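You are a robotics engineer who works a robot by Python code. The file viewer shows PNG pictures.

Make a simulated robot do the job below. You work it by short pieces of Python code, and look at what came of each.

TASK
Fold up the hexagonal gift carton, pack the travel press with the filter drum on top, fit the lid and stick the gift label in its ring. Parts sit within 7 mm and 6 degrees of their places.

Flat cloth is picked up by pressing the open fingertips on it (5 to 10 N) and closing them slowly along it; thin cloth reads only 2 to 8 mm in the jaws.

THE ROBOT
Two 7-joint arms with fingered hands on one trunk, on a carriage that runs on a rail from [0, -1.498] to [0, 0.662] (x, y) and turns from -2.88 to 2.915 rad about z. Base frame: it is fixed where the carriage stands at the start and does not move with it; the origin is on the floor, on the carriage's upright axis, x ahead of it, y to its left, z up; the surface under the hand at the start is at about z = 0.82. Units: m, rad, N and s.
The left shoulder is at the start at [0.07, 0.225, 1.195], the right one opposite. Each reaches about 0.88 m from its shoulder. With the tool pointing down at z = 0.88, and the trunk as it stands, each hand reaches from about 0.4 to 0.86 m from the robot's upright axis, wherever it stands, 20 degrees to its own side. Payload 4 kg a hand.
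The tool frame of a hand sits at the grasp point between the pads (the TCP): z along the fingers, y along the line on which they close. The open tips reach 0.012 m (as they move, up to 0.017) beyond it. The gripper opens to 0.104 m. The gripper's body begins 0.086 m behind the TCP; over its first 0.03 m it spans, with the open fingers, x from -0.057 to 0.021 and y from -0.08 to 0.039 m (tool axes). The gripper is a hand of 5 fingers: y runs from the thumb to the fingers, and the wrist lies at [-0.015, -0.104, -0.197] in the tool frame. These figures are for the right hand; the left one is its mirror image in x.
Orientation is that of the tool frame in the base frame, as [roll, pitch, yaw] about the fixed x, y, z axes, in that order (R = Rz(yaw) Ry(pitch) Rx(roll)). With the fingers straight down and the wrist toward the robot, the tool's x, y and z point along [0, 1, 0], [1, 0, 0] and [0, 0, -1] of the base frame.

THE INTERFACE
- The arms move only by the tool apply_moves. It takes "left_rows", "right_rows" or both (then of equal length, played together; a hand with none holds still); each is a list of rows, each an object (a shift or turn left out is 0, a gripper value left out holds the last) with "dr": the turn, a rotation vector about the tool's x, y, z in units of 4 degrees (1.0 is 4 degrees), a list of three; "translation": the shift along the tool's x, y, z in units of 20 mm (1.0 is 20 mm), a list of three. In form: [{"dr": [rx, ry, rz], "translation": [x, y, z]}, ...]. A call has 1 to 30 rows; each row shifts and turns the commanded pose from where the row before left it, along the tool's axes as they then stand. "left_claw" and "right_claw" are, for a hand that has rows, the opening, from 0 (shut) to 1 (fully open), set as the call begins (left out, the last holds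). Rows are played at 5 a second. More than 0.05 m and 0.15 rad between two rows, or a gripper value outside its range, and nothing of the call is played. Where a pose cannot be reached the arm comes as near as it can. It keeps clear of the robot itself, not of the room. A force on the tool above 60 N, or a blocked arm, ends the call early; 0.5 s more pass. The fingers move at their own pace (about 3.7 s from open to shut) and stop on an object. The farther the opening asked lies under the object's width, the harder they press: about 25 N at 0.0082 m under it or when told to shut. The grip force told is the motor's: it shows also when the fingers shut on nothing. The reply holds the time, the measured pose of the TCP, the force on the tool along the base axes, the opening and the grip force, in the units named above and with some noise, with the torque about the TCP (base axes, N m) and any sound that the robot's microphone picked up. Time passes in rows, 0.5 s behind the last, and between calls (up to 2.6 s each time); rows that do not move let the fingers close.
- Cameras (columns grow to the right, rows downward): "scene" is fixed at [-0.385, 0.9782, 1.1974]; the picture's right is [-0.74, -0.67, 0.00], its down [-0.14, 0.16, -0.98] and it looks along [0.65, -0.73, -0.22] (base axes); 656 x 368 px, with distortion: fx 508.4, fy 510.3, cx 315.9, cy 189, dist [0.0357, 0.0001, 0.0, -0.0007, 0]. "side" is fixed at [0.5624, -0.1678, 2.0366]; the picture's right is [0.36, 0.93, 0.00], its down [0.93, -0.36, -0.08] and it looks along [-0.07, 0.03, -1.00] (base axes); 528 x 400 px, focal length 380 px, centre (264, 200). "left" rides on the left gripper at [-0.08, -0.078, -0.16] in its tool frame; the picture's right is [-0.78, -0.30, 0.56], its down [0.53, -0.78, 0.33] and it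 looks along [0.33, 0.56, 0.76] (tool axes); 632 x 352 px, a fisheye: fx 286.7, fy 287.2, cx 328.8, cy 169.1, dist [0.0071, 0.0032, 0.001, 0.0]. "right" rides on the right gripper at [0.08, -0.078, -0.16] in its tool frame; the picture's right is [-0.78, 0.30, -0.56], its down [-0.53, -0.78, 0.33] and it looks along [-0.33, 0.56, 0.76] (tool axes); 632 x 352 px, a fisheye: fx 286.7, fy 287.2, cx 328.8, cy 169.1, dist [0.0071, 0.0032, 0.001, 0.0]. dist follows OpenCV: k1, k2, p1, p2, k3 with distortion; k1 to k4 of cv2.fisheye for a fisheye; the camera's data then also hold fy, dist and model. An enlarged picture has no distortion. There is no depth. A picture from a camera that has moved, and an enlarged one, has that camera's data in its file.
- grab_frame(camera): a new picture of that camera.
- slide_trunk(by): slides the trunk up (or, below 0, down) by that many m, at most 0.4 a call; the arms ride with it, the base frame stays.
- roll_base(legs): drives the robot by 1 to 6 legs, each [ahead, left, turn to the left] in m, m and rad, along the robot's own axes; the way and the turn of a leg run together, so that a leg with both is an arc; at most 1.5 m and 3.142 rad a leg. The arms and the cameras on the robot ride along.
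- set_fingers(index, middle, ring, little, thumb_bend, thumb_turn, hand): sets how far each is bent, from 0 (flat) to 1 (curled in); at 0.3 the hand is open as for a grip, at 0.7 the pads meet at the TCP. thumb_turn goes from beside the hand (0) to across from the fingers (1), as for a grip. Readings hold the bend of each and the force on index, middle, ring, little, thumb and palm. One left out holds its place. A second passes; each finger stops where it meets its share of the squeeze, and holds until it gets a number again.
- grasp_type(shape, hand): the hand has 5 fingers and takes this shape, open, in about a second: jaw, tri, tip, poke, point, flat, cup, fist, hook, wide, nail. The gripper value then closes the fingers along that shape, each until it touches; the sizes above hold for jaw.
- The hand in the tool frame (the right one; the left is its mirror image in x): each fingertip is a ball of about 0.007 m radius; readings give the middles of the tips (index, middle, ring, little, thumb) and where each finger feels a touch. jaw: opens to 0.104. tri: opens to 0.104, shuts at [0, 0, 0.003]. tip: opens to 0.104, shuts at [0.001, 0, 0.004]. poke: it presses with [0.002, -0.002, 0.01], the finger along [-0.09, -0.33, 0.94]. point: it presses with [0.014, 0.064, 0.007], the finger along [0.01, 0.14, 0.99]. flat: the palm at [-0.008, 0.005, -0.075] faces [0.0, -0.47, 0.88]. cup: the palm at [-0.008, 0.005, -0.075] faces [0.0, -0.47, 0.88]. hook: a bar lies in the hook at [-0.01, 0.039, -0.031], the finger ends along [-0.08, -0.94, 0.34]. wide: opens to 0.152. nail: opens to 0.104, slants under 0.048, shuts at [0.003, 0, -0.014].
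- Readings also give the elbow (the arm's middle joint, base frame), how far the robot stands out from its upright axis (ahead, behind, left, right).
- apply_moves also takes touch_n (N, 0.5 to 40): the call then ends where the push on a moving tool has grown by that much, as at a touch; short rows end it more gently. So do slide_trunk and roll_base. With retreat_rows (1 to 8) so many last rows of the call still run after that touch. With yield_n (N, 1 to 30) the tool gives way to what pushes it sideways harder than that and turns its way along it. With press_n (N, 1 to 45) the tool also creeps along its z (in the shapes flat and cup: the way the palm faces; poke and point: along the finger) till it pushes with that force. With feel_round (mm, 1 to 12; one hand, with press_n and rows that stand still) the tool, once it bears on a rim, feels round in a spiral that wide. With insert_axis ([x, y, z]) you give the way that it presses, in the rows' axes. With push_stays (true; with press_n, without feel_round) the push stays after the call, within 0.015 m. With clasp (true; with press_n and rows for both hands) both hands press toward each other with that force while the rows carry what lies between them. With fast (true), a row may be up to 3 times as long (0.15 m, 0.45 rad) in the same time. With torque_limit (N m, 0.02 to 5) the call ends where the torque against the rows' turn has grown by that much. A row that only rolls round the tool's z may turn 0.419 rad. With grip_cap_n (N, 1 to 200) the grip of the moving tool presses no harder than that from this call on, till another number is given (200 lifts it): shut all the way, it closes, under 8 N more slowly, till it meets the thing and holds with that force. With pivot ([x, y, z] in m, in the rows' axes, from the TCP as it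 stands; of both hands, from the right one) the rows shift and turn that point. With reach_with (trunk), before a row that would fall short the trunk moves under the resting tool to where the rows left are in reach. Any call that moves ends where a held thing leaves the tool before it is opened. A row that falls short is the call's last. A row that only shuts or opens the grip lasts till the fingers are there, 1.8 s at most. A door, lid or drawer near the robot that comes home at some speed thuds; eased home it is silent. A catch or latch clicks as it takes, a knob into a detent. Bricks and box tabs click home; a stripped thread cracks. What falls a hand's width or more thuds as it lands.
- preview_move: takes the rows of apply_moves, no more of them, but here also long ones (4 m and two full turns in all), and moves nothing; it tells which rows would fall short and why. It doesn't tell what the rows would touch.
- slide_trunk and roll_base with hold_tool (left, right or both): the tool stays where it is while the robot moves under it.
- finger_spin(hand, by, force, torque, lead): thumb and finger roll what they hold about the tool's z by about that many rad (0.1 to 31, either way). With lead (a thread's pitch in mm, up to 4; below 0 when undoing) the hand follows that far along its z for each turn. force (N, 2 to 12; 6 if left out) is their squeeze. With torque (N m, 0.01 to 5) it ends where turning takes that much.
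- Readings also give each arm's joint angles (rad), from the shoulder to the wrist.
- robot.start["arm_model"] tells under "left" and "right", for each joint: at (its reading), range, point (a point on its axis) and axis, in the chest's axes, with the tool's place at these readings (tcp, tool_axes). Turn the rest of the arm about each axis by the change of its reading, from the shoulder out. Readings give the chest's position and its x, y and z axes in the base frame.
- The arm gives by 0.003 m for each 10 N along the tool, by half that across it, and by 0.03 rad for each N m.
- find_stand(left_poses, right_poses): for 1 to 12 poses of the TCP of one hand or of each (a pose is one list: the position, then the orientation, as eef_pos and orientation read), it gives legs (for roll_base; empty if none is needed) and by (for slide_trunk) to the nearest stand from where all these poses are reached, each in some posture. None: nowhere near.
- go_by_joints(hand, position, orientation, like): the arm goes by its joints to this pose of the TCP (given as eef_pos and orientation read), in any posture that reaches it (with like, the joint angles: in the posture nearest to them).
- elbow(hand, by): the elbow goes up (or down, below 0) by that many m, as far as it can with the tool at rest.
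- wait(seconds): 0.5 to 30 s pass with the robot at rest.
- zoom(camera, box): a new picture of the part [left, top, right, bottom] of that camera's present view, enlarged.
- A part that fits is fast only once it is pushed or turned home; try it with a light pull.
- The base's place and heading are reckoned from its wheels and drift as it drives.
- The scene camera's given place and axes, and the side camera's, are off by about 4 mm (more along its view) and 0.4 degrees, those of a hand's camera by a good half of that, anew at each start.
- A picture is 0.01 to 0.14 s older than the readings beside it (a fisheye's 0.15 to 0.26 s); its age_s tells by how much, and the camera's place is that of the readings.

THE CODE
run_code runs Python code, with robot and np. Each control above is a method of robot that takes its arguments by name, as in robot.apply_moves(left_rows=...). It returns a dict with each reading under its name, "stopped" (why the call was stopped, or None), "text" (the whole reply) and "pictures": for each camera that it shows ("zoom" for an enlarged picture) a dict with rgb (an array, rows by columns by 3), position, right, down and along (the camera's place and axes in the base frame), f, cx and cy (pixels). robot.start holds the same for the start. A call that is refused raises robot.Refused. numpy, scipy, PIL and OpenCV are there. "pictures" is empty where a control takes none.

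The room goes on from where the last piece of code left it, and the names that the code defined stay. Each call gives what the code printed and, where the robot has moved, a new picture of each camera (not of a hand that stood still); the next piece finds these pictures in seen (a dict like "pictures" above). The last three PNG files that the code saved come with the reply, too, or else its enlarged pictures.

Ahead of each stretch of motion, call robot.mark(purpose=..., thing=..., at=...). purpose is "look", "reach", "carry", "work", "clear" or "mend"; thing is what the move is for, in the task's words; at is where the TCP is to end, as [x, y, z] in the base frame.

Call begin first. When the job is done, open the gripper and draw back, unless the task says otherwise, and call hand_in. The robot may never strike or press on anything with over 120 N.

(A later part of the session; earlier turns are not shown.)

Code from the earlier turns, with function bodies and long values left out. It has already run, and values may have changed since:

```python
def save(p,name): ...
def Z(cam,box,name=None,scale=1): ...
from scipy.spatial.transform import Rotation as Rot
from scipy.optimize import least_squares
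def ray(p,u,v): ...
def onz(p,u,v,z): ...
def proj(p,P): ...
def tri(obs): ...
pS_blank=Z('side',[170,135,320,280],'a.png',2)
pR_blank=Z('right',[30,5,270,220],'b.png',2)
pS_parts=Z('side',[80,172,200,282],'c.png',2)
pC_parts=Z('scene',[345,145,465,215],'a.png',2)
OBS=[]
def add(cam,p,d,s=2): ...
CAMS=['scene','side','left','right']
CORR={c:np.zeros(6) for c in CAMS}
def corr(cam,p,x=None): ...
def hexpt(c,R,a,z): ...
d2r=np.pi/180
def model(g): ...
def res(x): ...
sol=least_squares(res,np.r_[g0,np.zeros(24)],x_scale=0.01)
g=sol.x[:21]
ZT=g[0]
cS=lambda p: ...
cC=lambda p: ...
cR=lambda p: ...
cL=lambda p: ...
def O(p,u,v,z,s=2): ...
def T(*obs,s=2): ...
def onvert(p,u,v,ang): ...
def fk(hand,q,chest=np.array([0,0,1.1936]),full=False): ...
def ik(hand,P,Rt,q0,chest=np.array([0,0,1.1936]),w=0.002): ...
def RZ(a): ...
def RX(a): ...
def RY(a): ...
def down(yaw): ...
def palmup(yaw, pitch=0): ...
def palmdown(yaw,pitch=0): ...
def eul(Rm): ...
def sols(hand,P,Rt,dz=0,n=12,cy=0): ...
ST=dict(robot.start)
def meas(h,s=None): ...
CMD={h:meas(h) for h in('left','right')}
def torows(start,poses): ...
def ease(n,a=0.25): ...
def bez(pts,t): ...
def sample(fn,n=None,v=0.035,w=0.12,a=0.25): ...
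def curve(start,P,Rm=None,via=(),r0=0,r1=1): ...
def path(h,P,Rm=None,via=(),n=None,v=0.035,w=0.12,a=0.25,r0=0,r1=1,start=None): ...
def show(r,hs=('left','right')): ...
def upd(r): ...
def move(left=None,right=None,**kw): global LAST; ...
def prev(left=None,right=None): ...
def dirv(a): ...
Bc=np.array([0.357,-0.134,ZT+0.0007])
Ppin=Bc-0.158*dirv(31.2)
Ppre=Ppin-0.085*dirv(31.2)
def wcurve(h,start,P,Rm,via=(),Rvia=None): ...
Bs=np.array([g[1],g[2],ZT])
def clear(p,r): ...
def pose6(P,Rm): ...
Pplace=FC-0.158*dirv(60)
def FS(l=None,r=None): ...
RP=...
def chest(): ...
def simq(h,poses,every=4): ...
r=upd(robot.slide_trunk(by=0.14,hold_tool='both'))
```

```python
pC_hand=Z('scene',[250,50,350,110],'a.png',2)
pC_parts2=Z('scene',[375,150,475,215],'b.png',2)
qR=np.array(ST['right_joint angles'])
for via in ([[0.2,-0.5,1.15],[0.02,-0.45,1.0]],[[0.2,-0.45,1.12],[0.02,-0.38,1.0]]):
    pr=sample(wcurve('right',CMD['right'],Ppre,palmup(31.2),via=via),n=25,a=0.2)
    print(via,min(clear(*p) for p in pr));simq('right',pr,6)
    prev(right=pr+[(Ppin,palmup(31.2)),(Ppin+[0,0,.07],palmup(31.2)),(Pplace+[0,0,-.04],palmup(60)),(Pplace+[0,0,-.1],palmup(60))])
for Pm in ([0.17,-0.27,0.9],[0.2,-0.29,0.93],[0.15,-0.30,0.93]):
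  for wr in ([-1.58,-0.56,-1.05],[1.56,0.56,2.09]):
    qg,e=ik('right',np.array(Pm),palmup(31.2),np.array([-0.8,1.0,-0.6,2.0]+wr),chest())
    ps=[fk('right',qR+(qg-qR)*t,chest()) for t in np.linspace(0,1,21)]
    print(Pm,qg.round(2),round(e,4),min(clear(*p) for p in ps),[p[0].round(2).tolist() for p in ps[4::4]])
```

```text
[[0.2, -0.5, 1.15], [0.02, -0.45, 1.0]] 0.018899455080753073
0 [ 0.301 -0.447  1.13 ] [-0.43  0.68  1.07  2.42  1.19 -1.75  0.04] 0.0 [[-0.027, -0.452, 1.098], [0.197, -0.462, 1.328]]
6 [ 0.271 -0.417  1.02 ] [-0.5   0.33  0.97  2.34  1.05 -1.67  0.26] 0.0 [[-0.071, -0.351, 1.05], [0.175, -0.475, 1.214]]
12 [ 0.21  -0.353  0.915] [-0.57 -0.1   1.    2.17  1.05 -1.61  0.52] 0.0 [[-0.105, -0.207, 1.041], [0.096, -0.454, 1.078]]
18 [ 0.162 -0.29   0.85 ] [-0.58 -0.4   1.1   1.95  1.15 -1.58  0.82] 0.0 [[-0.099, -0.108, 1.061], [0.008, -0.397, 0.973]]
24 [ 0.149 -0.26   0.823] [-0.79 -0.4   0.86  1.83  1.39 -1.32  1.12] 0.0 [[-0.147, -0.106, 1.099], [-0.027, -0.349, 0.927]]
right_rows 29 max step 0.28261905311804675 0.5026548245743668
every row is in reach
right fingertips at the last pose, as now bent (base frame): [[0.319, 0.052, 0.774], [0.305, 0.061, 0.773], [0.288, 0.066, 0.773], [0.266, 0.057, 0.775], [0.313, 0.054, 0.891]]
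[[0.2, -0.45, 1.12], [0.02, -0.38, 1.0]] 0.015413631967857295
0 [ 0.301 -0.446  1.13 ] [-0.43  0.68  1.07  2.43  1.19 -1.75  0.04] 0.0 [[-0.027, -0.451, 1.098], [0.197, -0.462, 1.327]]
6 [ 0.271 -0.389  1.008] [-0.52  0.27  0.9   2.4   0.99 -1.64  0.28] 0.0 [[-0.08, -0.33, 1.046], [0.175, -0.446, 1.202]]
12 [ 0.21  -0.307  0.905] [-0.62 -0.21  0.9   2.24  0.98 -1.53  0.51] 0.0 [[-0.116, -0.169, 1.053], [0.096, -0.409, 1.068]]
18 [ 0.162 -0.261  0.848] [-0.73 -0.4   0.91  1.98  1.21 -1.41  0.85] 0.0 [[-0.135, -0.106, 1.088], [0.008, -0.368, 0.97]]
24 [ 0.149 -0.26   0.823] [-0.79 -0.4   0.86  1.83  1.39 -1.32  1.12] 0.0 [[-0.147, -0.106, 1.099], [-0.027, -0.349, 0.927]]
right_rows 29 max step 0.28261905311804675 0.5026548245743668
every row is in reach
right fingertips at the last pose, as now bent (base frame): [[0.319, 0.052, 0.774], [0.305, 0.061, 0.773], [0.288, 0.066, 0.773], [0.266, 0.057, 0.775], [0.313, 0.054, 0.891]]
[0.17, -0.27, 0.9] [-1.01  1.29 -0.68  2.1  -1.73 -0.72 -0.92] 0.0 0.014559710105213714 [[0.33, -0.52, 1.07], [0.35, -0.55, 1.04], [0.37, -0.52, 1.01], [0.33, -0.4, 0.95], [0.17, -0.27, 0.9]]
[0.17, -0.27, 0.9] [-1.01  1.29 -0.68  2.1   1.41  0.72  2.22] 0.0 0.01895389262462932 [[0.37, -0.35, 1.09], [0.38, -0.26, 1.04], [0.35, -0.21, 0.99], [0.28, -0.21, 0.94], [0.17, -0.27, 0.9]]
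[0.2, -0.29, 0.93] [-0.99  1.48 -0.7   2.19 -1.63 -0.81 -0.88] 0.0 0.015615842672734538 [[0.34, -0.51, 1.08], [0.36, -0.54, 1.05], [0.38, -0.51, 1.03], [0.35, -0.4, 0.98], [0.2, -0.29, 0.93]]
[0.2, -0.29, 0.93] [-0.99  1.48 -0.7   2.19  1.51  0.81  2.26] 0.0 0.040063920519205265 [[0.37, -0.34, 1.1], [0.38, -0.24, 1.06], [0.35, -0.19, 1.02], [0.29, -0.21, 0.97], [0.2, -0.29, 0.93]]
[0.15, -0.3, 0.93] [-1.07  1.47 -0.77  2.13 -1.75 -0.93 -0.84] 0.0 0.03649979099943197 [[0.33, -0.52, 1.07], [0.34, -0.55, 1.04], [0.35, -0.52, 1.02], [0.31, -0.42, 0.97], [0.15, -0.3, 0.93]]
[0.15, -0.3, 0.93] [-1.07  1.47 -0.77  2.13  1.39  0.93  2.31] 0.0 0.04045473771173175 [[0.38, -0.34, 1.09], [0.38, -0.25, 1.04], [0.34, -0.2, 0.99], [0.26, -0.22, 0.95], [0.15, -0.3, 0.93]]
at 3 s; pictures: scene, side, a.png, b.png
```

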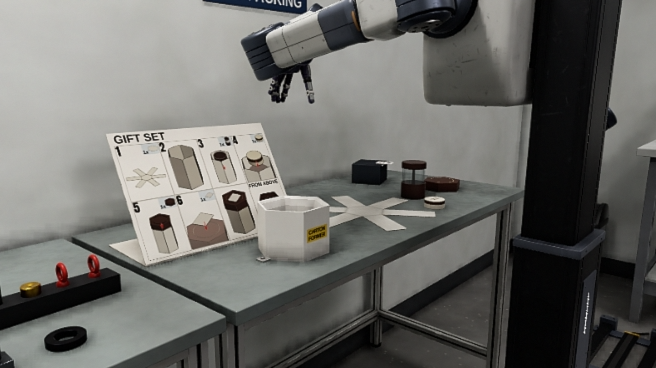

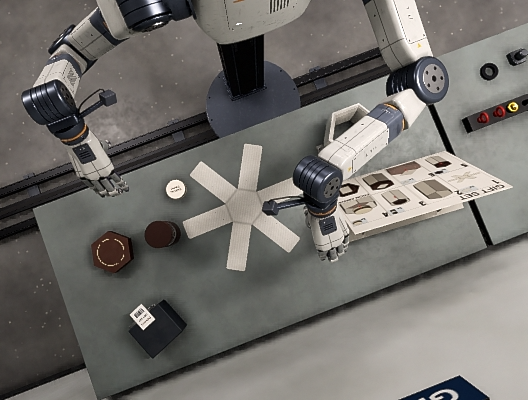

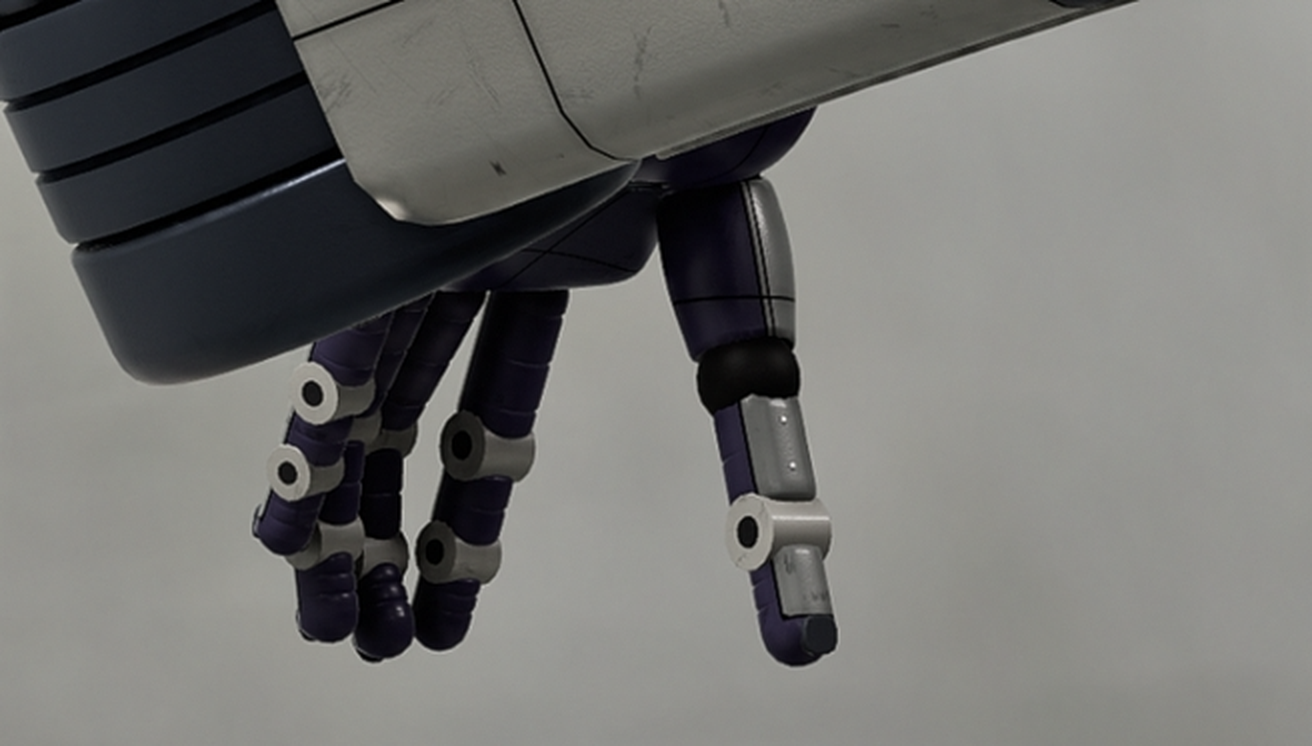

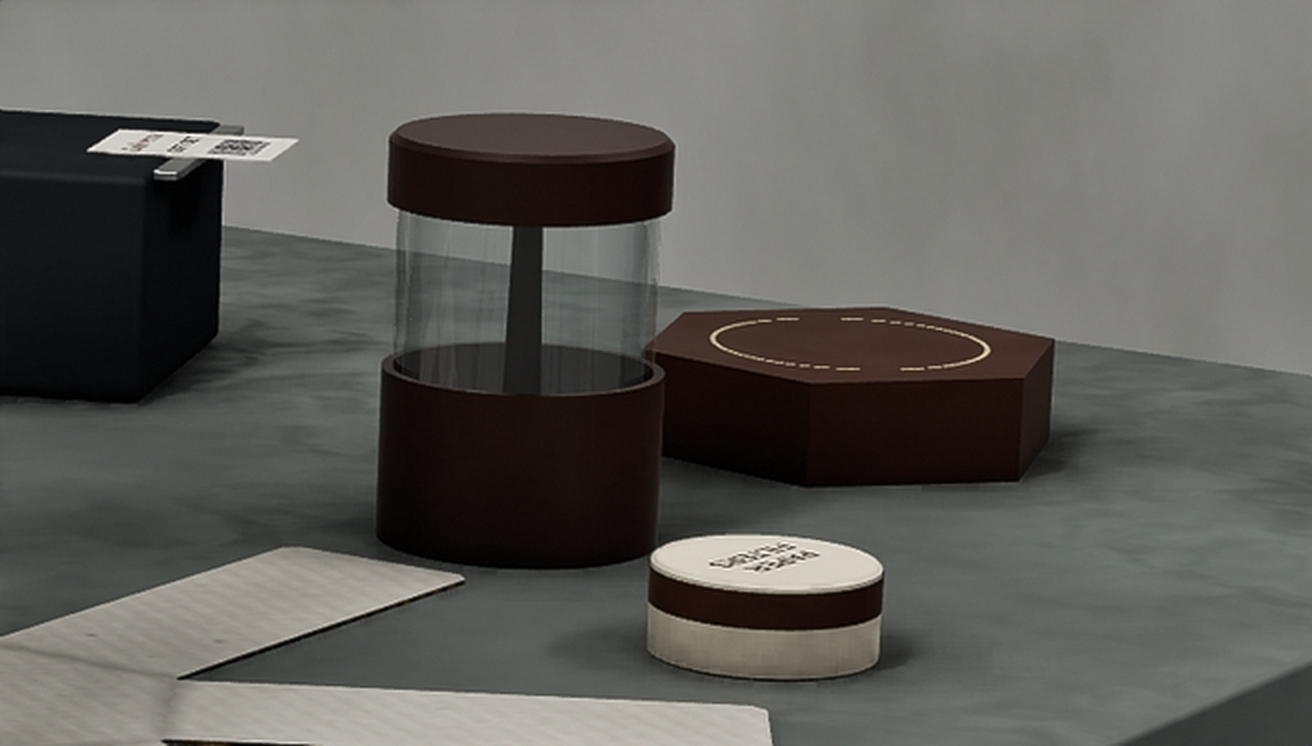

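```python
pr=sample(wcurve('right',CMD['right'],Ppre,palmup(31.2),via=[[0.16,-0.5,1.17],[-0.01,-0.43,1.03]]),n=25,a=0.2)
print(min(clear(*p) for p in pr))
pl=path('left',Bs+[0,0,0.032],down(-50),via=[Bs+[0,0,0.2]],n=25,a=0.25,r1=0.85)
t=robot.preview_move(left_rows=torows(CMD['left'],pl),right_rows=torows(CMD['right'],pr))['text'];print(t)
if 'every row is in reach' in t and min(clear(*p) for p in pr)>0.025:
    r=move(left=pl,right=pr,left_claw=0.78,right_claw=0.4)
```

```text
0.04873171230374639
every row is in reach
left fingertips at the last pose, as now bent (base frame): [[0.511, -0.248, 0.852], [0.524, -0.238, 0.851], [0.538, -0.227, 0.855], [0.548, -0.215, 0.874], [0.44, -0.154, 0.853]]
right fingertips at the last pose, as now bent (base frame): [[0.155, -0.263, 0.765], [0.147, -0.248, 0.764], [0.135, -0.236, 0.764], [0.111, -0.233, 0.766], [0.151, -0.259, 0.882]]
t 7.9 stopped: None
left joints allow a turn about the tool's z of: [1.222, -0.698] | right joints allow a turn about the tool's z of: [2.443, -0.349] | trunk travel left (down, up): [-0.83, 0.11] | chest position: [-0.0005, 0.0, 1.3341]
left pos [ 0.4773 -0.1997  0.8559] err [-1.7525 -0.0575  1.6227] rot err deg [ 0.0108 -0.0657 -0.0076]
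    {'contact_force': [0.8, -0.8, -0.2], 'torque': [0.02, 0.01, 0.01], 'opening': 0.0793, 'finger_force': 0.1, 'shape': 'jaw', 'bend': [0.39, 0.39, 0.39, 0.38, 0.4, 0.99], 'finger forces': [0.0, 0.1, 0.0, 0.1, 0.0, 0.1], 'fingertips': [[-0.0063, 0.0472, 0.004], [0.0104, 0.0487, 0.0043], [0.0267, 0.0487, 0.0006], [0.0425, 0.0491, -0.0146], [-0.0001, -0.0479, 0.0026]], 'joint angles': [0.923, -0.045, -1.613, 1.23, 0.555, -0.815, 0.679], 'elbow': [0.3377, 0.1876, 1.1318]}
right pos [ 0.1495 -0.259   0.8231] err [0.3535 0.8806 0.1227] rot err deg [-0.1933  0.0972  0.2435]
    {'contact_force': [-0.6, 0.8, 0.1], 'torque': [-0.05, -0.03, 0.0], 'opening': 0.0416, 'finger_force': 0.0, 'shape': 'jaw', 'bend': [0.54, 0.54, 0.54, 0.54, 0.54, 1.0], 'finger forces': [0.0, 0.0, 0.0, 0.0, 0.1, 0.1], 'fingertips': [[0.0061, 0.0281, 0.0037], [-0.011, 0.0276, 0.0031], [-0.0271, 0.0278, 0.0001], [-0.0414, 0.0302, -0.0128], [-0.0007, -0.0288, 0.0036]], 'joint angles': [-1.066, -0.017, 0.396, 1.824, 1.747, -0.819, 1.124], 'elbow': [-0.2181, -0.2257, 1.1535]}
at 8 s; pictures: scene, right, left, side
```

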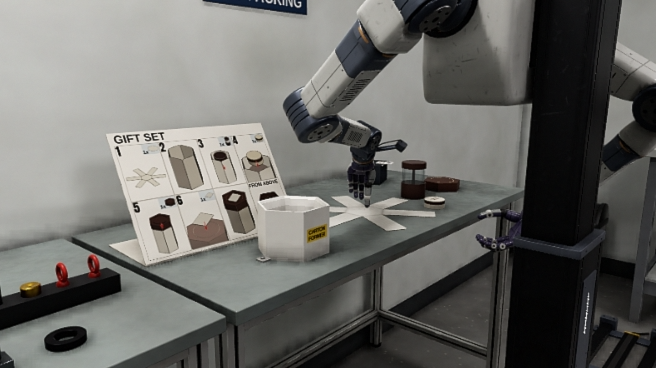

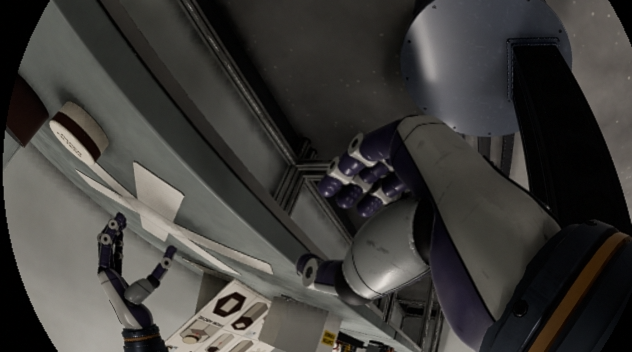

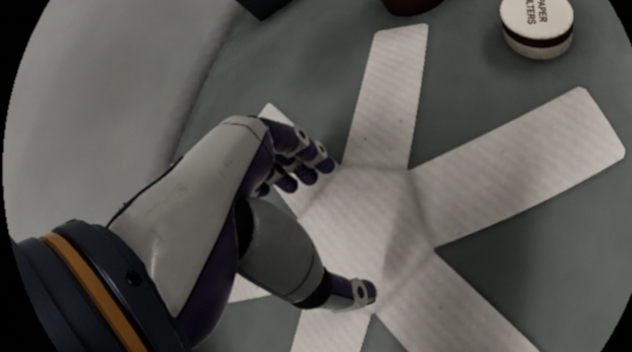

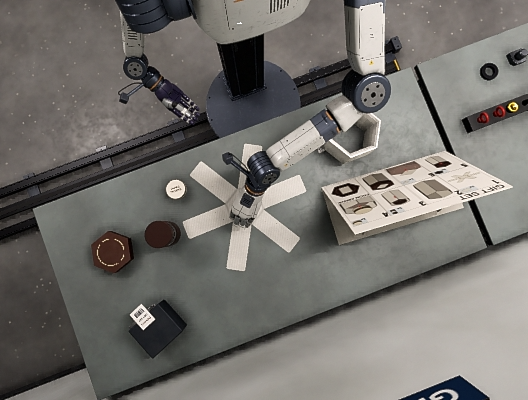

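```python
pR_hand=Z('right',[90,230,190,345],'a.png',2)
pL_b2=Z('left',[290,130,460,330],'b.png',2)
pS_f2=Z('side',[315,100,395,170],'c.png',2)
poseL_b2=meas('left');poseR_hand=meas('right')
print(fk('left',ST['left_joint angles'],chest())[0],fk('right',ST['right_joint angles'],chest())[0],CMD['left'][0],CMD['right'][0])
print(pL_b2['position'],seen['left']['position'])
```

```text
[ 0.4775 -0.1997  0.8541] [ 0.1483 -0.2593  0.8225] [ 0.4791 -0.1996  0.8543] [ 0.1491 -0.2599  0.823 ]
[ 0.3659 -0.1925  1.0157] [ 0.3659 -0.1925  1.0157]
at 8 s; pictures: a.png, b.png, c.png
```

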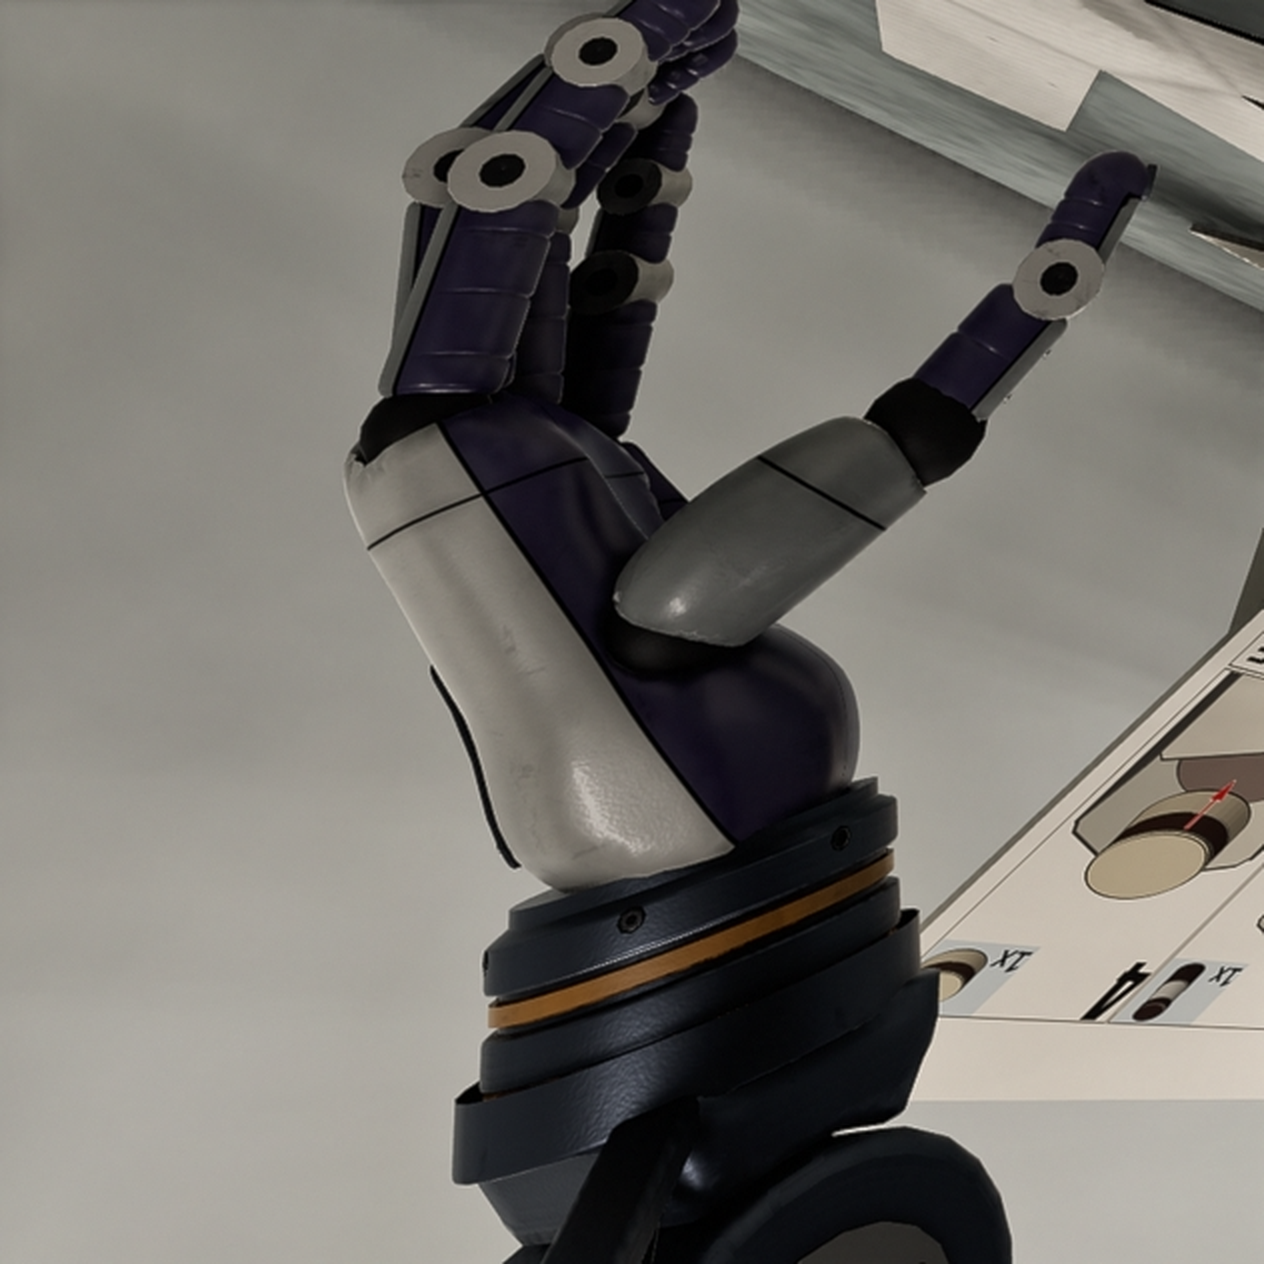

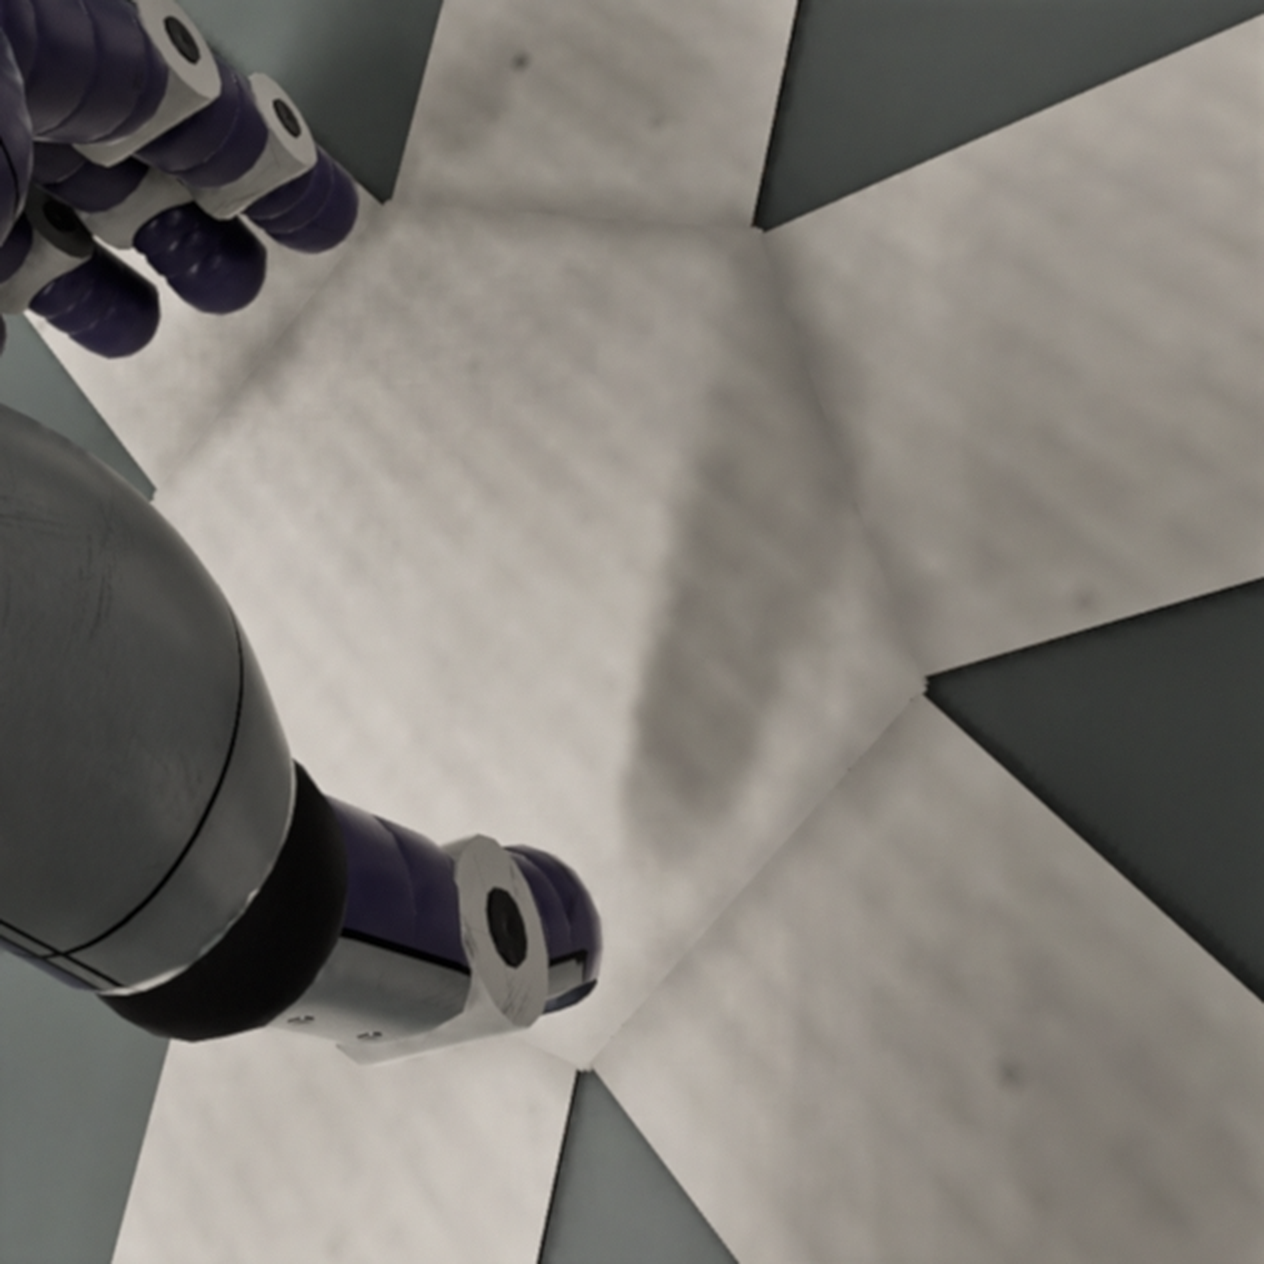

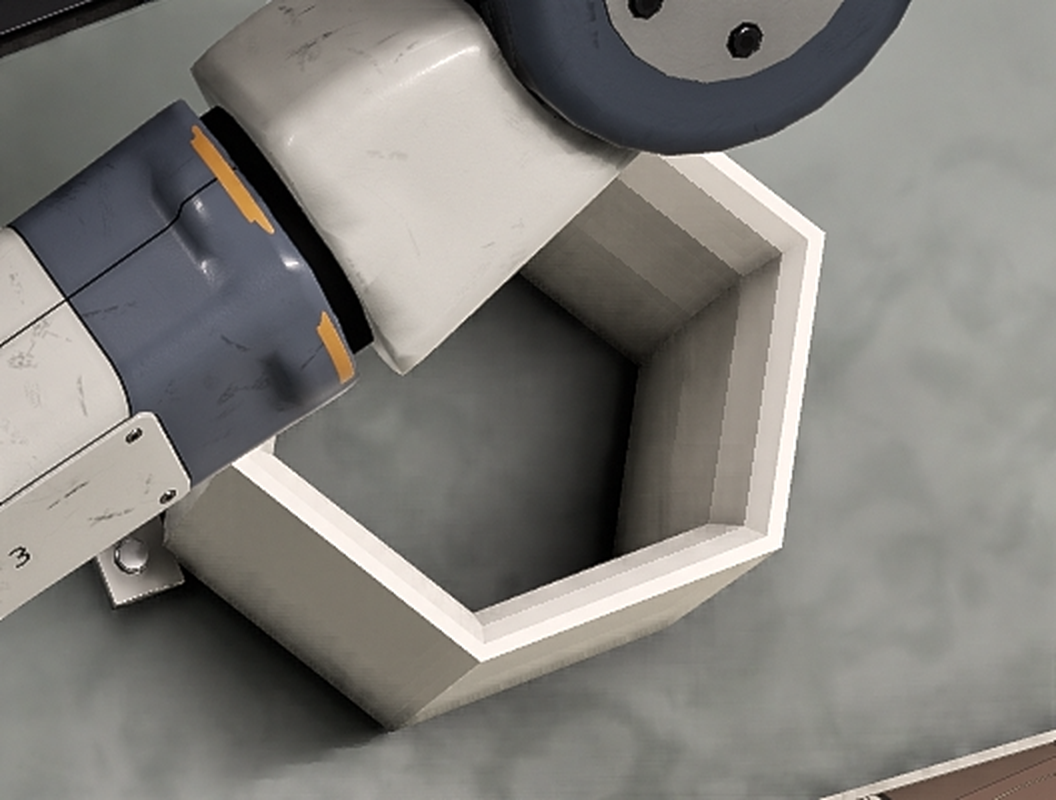

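```python
add('left',pL_b2,dict(E=(387,203),F=(759,229),A=(926,686),B=(586,1070),D=(154,496)))
add('side',pS_f2,dict(P1=(826,232),P6=(781,547),P5=(481,662),P5b=(393,731)))
P_=model(g)
for cam,p,k,u,v in OBS[-9:]: print(cam,k,(onz(corr(cam,p),u,v,P_[k][2])-P_[k])*1000)
def line(h,P,n,Rm=None,a=0,start=None): return path(h,P,Rm,n=n,a=a,start=start)
p1=line('left',Bs+[0,0,0.017],3);p2=line('left',Bs+[0,0,0.005],6,start=p1[-1])
r=move(left=p1+p2,touch_n=3)
print(fk('left',ST['left_joint angles'],chest())[0])
```

```text
left E [-0.2766  3.4952  0.    ]
left F [-0.5754  3.1884  0.    ]
left A [-0.6336  3.4689  0.    ]
left B [-0.6915  3.5339  0.    ]
left D [-0.2567  3.6891  0.    ]
side P1 [-0.3181  0.8048 -0.    ]
side P6 [ 0.1662  0.2616 -0.    ]
side P5 [ 0.4187 -0.0833 -0.    ]
side P5b [-0.0365  0.3456 -0.    ]
t 10.2 stopped: stopped in row 9 (left hand): the force on the tool changed by as much as was asked; the commanded pose now lies on the row's line, as far along as the tool got
left joints allow a turn about the tool's z of: [0.349, -0.698] | trunk travel left (down, up): [-0.83, 0.11] | chest position: [-0.0007, 0.0, 1.3341] | stopped in row 9 (left hand): the force on the tool changed by as much as was asked; the commanded pose now lies on the row's line, as far along as the tool got
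left pos [ 0.4786 -0.1978  0.834 ] err [0. 0. 0.] rot err deg [0. 0. 0.]
time_s: 10.2
left_eef_pos: [0.4786, -0.1978, 0.834]
left_orientation: [3.14, -0.004, 0.7]
left_contact_force: [0.1, -0.2, 0.9]
left_torque: [-0.03, -0.04, -0.02]
left_opening: 0.0794
left_finger_force: 0.0
left_shape: jaw
left_bend: [0.39, 0.39, 0.39, 0.38, 0.4, 0.99]
left_finger forces: [0.1, 0.9, 0.1, 0.0, 0.0, 0.0]
left_fingertips: [[-0.0063, 0.0472, 0.004], [0.0104, 0.0487, 0.0043], [0.0267, 0.0487, 0.0006], [0.0425, 0.0491, -0.0146], [-0.0001, -0.0479, 0.0026]]
left_touch: [-, [0.0076, 0.0473, 0.0125], -, -, -]
left_joint angles: [0.888, -0.058, -1.62, 1.171, 0.531, -0.764, 0.668]
left_elbow: [0.331, 0.1867, 1.1202]
right_eef_pos: [0.1494, -0.2591, 0.8233]
right_orientation: [-1.576, -0.004, -1.023]
right_contact_force: [-1.1, 0.2, 0.5]
right_torque: [-0.02, 0.02, -0.06]
right_opening: 0.0416
right_finger_force: 0.0
right_shape: jaw
right_bend: [0.54, 0.54, 0.54, 0.54, 0.54, 1.0]
right_finger forces: [0.0, 0.0, 0.0, 0.0, 0.0, 0.1]
right_fingertips: [[0.0061, 0.0281, 0.0037], [-0.011, 0.0276, 0.0031], [-0.0271, 0.0278, 0.0001], [-0.0414, 0.0302, -0.0128], [-0.0007, -0.0288, 0.0036]]
right_joint angles: [-1.066, -0.017, 0.396, 1.826, 1.745, -0.819, 1.124]
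right_elbow: [-0.2181, -0.2257, 1.1535]
left joints allow a turn about the tool's z of: [0.349, -0.698]
trunk travel left (down, up): [-0.83, 0.11]
robot x, y, heading: [-0.002, -0.0006, -0.001]
stands out: [0.552, 0.294, 0.882, 1.718]
chest position: [-0.0007, 0.0, 1.3341]
chest axes: [[1.0, 0.0, 0.0002], [0.0, 1.0, -0.0001], [-0.0002, 0.0001, 1.0]]
stopped in row 9 (left hand): the force on the tool changed by as much as was asked; the commanded pose now lies on the row's line, as far along as the tool got
[ 0.4766 -0.1993  0.8327]
at 10 s; pictures: scene, right, left, side
```

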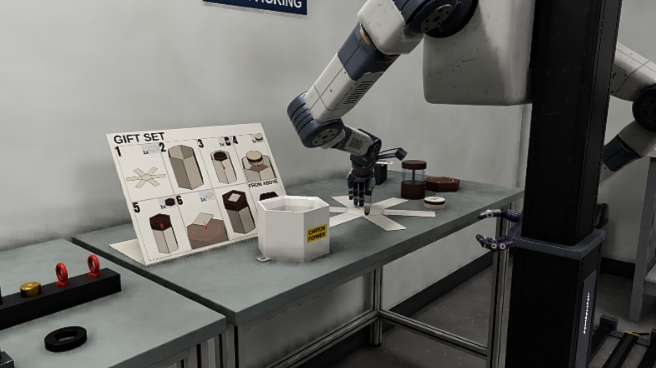

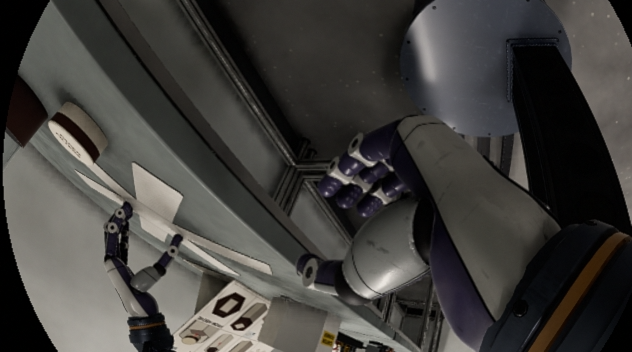

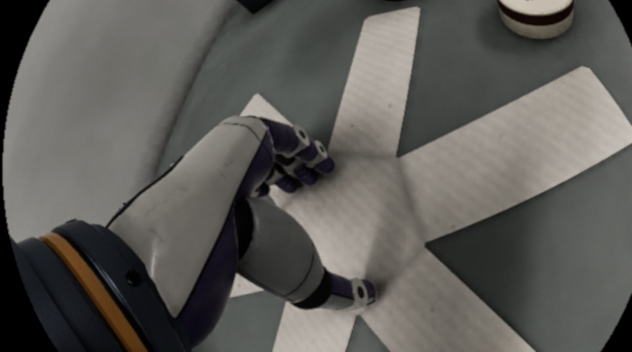

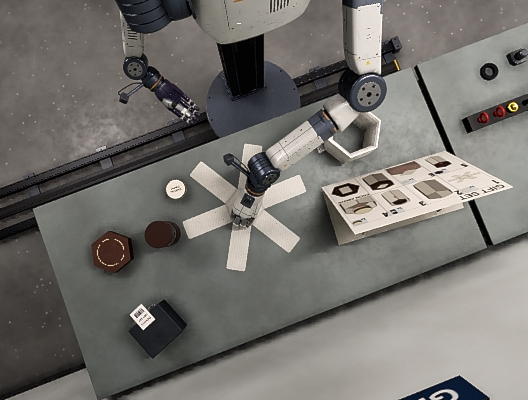

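```python
def show(r,hs=('left','right')):
    print('t',r.get('time_s'),'stopped:',r['stopped'])
    print(' | '.join(l for l in r['text'].split('\n') if not l.startswith(('left_','right_','time_s','chest axes','stands out','robot x','stopped'))))
    for h in hs:
        P,Rm=meas(h,r)
        print(h,'pos',P,'err',((P-CMD[h][0])*1000).round(1),'rot err deg',(Rot.from_matrix(Rm@CMD[h][1].T).as_rotvec()/d2r).round(2))
        print('   ',' | '.join(l[len(h)+1:] for l in r['text'].split('\n') if l.startswith(h+'_') and 'eef_pos' not in l))
def refit():
    global sol,g,ZT
    sol=least_squares(lambda x:np.r_[res(x),(x[0]-0.8202)/0.0005],sol.x,x_scale=0.01,loss='soft_l1',f_scale=2)
    g=sol.x[:21];ZT=g[0]
    print(dict(zip('zt bx by bR ba fx fy fR fa fh kx ky kR ka kh lx ly lz la ll lw'.split(),g.round(4).tolist())))
    for i,c in enumerate(CAMS): CORR[c]=sol.x[21+6*i:27+6*i];print(c,CORR[c][:3],CORR[c][3:]/d2r)
    print('rms',np.sqrt(((sol.fun[:2*len(OBS)]*0.7)**2).mean()))
refit()
DR=T((cS(pS_parts),788,125),(cC(pC_parts),972,575),(cR(pR_blank),862,1186))[0];print('drum',DR)
B0=np.array([g[1],g[2],0]);B1=np.array([0.357,-0.131,0]);Bv=np.array([0.445,-0.131,0])
def outline(c,a):
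    return np.array([c+rr*dirv(a+30+60*k)+w*dirv(a+120+60*k) for k in range(6) for rr,w in [(0.203,w) for w in np.linspace(-.03,.03,7)]+[(q,s*.03) for q in np.linspace(.06,.2,8) for s in(-1,1)]])
O_=np.concatenate([outline(bez([B0,Bv,B1],t),g[4]/d2r) for t in np.linspace(0,1,30)])
cl1=np.linalg.norm(O_[:,:2]-DR[:2],axis=1).min()-0.031
foot=O(cS(pS_f2),110,603,ZT+.004);cl2=foot[1]-outline(B1,g[4]/d2r)[:,1].max()
print('clearance drum',cl1,'former foot',cl2,'edge',O(cS(pS_blank),440,2,ZT))
robot.mark(purpose='work',thing='gift carton blank',at=[0.357,-0.131,0.833])
P0=CMD['left'][0];R0=down(-50)@RX(-0.8)
r=move(left=[(P0+[0,0,-.001],R0)]*4,press_n=7)
ff=r['left_finger forces']
if ff[4]>1 and ff[0]+ff[1]>1 and min(cl1,cl2)>0.006:
    P0=CMD['left'][0]
    r=move(left=path('left',P0+B1-B0,via=[P0+Bv-B0],n=15),press_n=7)
```

```text
{'zt': 0.8203, 'bx': 0.4816, 'by': -0.1977, 'bR': 0.0618, 'ba': 0.0215, 'fx': 0.394, 'fy': 0.191, 'fR': 0.0837, 'fa': -0.0003, 'fh': 0.1096, 'kx': 0.4672, 'ky': -0.635, 'kR': 0.066, 'ka': 0.0638, 'kh': 0.0313, 'lx': 0.6836, 'ly': -0.5939, 'lz': 0.8956, 'la': 0.3831, 'll': 0.0602, 'lw': 0.0459}
scene [-0.0005 -0.0031 -0.0044] [ 0.3582 -0.1194  0.0685]
side [ 0.002   0.0021 -0.0052] [-0.229   0.1436  0.1035]
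left [-0.001   0.0002  0.0053] [-0.0719 -0.1792  0.1332]
right [-0.0012 -0.0015  0.0063] [-0.038   0.0159  0.152 ]
rms 0.5378067128495834
drum [ 0.3535 -0.3802  0.8454]
clearance drum 0.013144068603764436 former foot 0.01438883830231033 edge [ 0.2459 -0.1631  0.8203]
t 11.5 stopped: None
left joints allow a turn about the tool's z of: [0.349, -0.698] | trunk travel left (down, up): [-0.83, 0.11] | chest position: [-0.0004, 0.001, 1.3362]
left pos [ 0.4766 -0.2003  0.8326] err [0. 0. 0.] rot err deg [0. 0. 0.]
    orientation: [3.124, 0.005, 0.698] | contact_force: [0.8, 1.0, 8.8] | mean force: [0.21, 0.3, 6.71] | torque: [0.14, 0.07, 0.04] | opening: 0.0814 | finger_force: 0.0 | shape: jaw | bend: [0.39, 0.39, 0.39, 0.38, 0.38, 0.99] | finger forces: [0.0, 3.0, 0.0, 0.1, 5.5, 0.1] | fingertips: [[-0.0063, 0.0472, 0.004], [0.0112, 0.0464, 0.0037], [0.0267, 0.0487, 0.0006], [0.0425, 0.0491, -0.0146], [-0.0001, -0.0479, 0.0026]] | touch: [-, [0.0099, 0.0477, 0.0121], -, -, [-0.0019, -0.0543, 0.011]] | joint angles: [0.883, -0.056, -1.616, 1.168, 0.525, -0.747, 0.668] | elbow: [0.3342, 0.1857, 1.1166]
t 14.8 stopped: None
left joints allow a turn about the tool's z of: [0.698, -1.047] | trunk travel left (down, up): [-0.83, 0.11] | chest position: [-0.0002, -0.0001, 1.3348]
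left pos [ 0.3543 -0.134   0.8326] err [0. 0. 0.] rot err deg [0. 0. 0.]
    orientation: [3.124, 0.005, 0.698] | contact_force: [1.9, 0.3, 6.7] | torque: [0.05, 0.0, -0.06] | opening: 0.0784 | finger_force: 0.1 | shape: jaw | bend: [0.39, 0.39, 0.39, 0.38, 0.41, 0.98] | finger forces: [0.0, 3.0, 0.0, 0.1, 3.5, 0.0] | fingertips: [[-0.0063, 0.0472, 0.004], [0.0108, 0.0485, 0.0039], [0.0267, 0.0487, 0.0006], [0.0425, 0.0491, -0.0146], [-0.0014, -0.0489, 0.0012]] | touch: [-, [0.0105, 0.048, 0.0112], -, -, [-0.005, -0.0541, 0.01]] | joint angles: [0.691, 0.209, -1.63, 1.702, 0.194, -0.988, 0.864] | elbow: [0.2853, 0.2728, 1.0732]
at 15 s; pictures: scene, left, side
```

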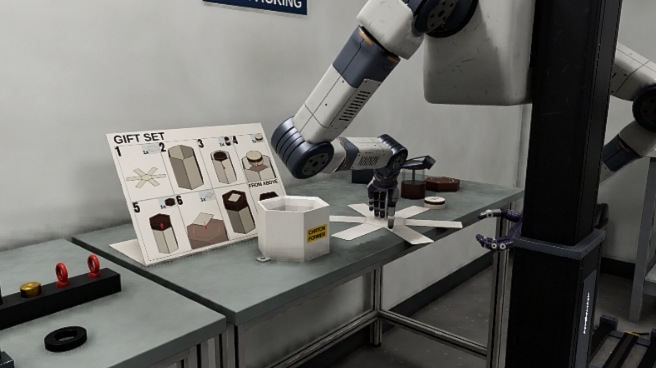

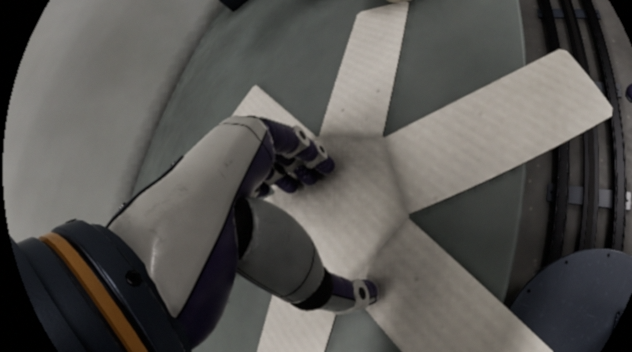

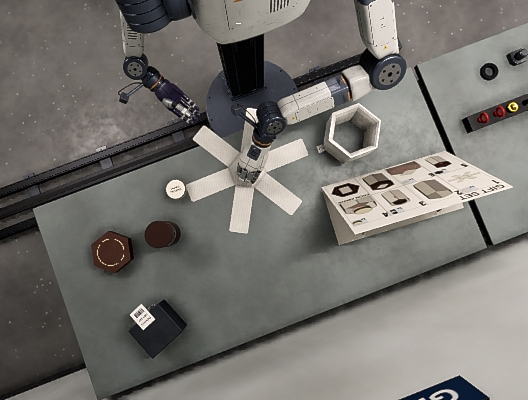

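```python
pS_b3=Z('side',[155,110,320,240],'a.png',2)
pL_b3=Z('left',[300,110,440,330],'b.png',2)
pR_b3=Z('right',[150,100,360,300],'c.png',2)
```

```text
at 15 s; pictures: a.png, b.png, c.png
```

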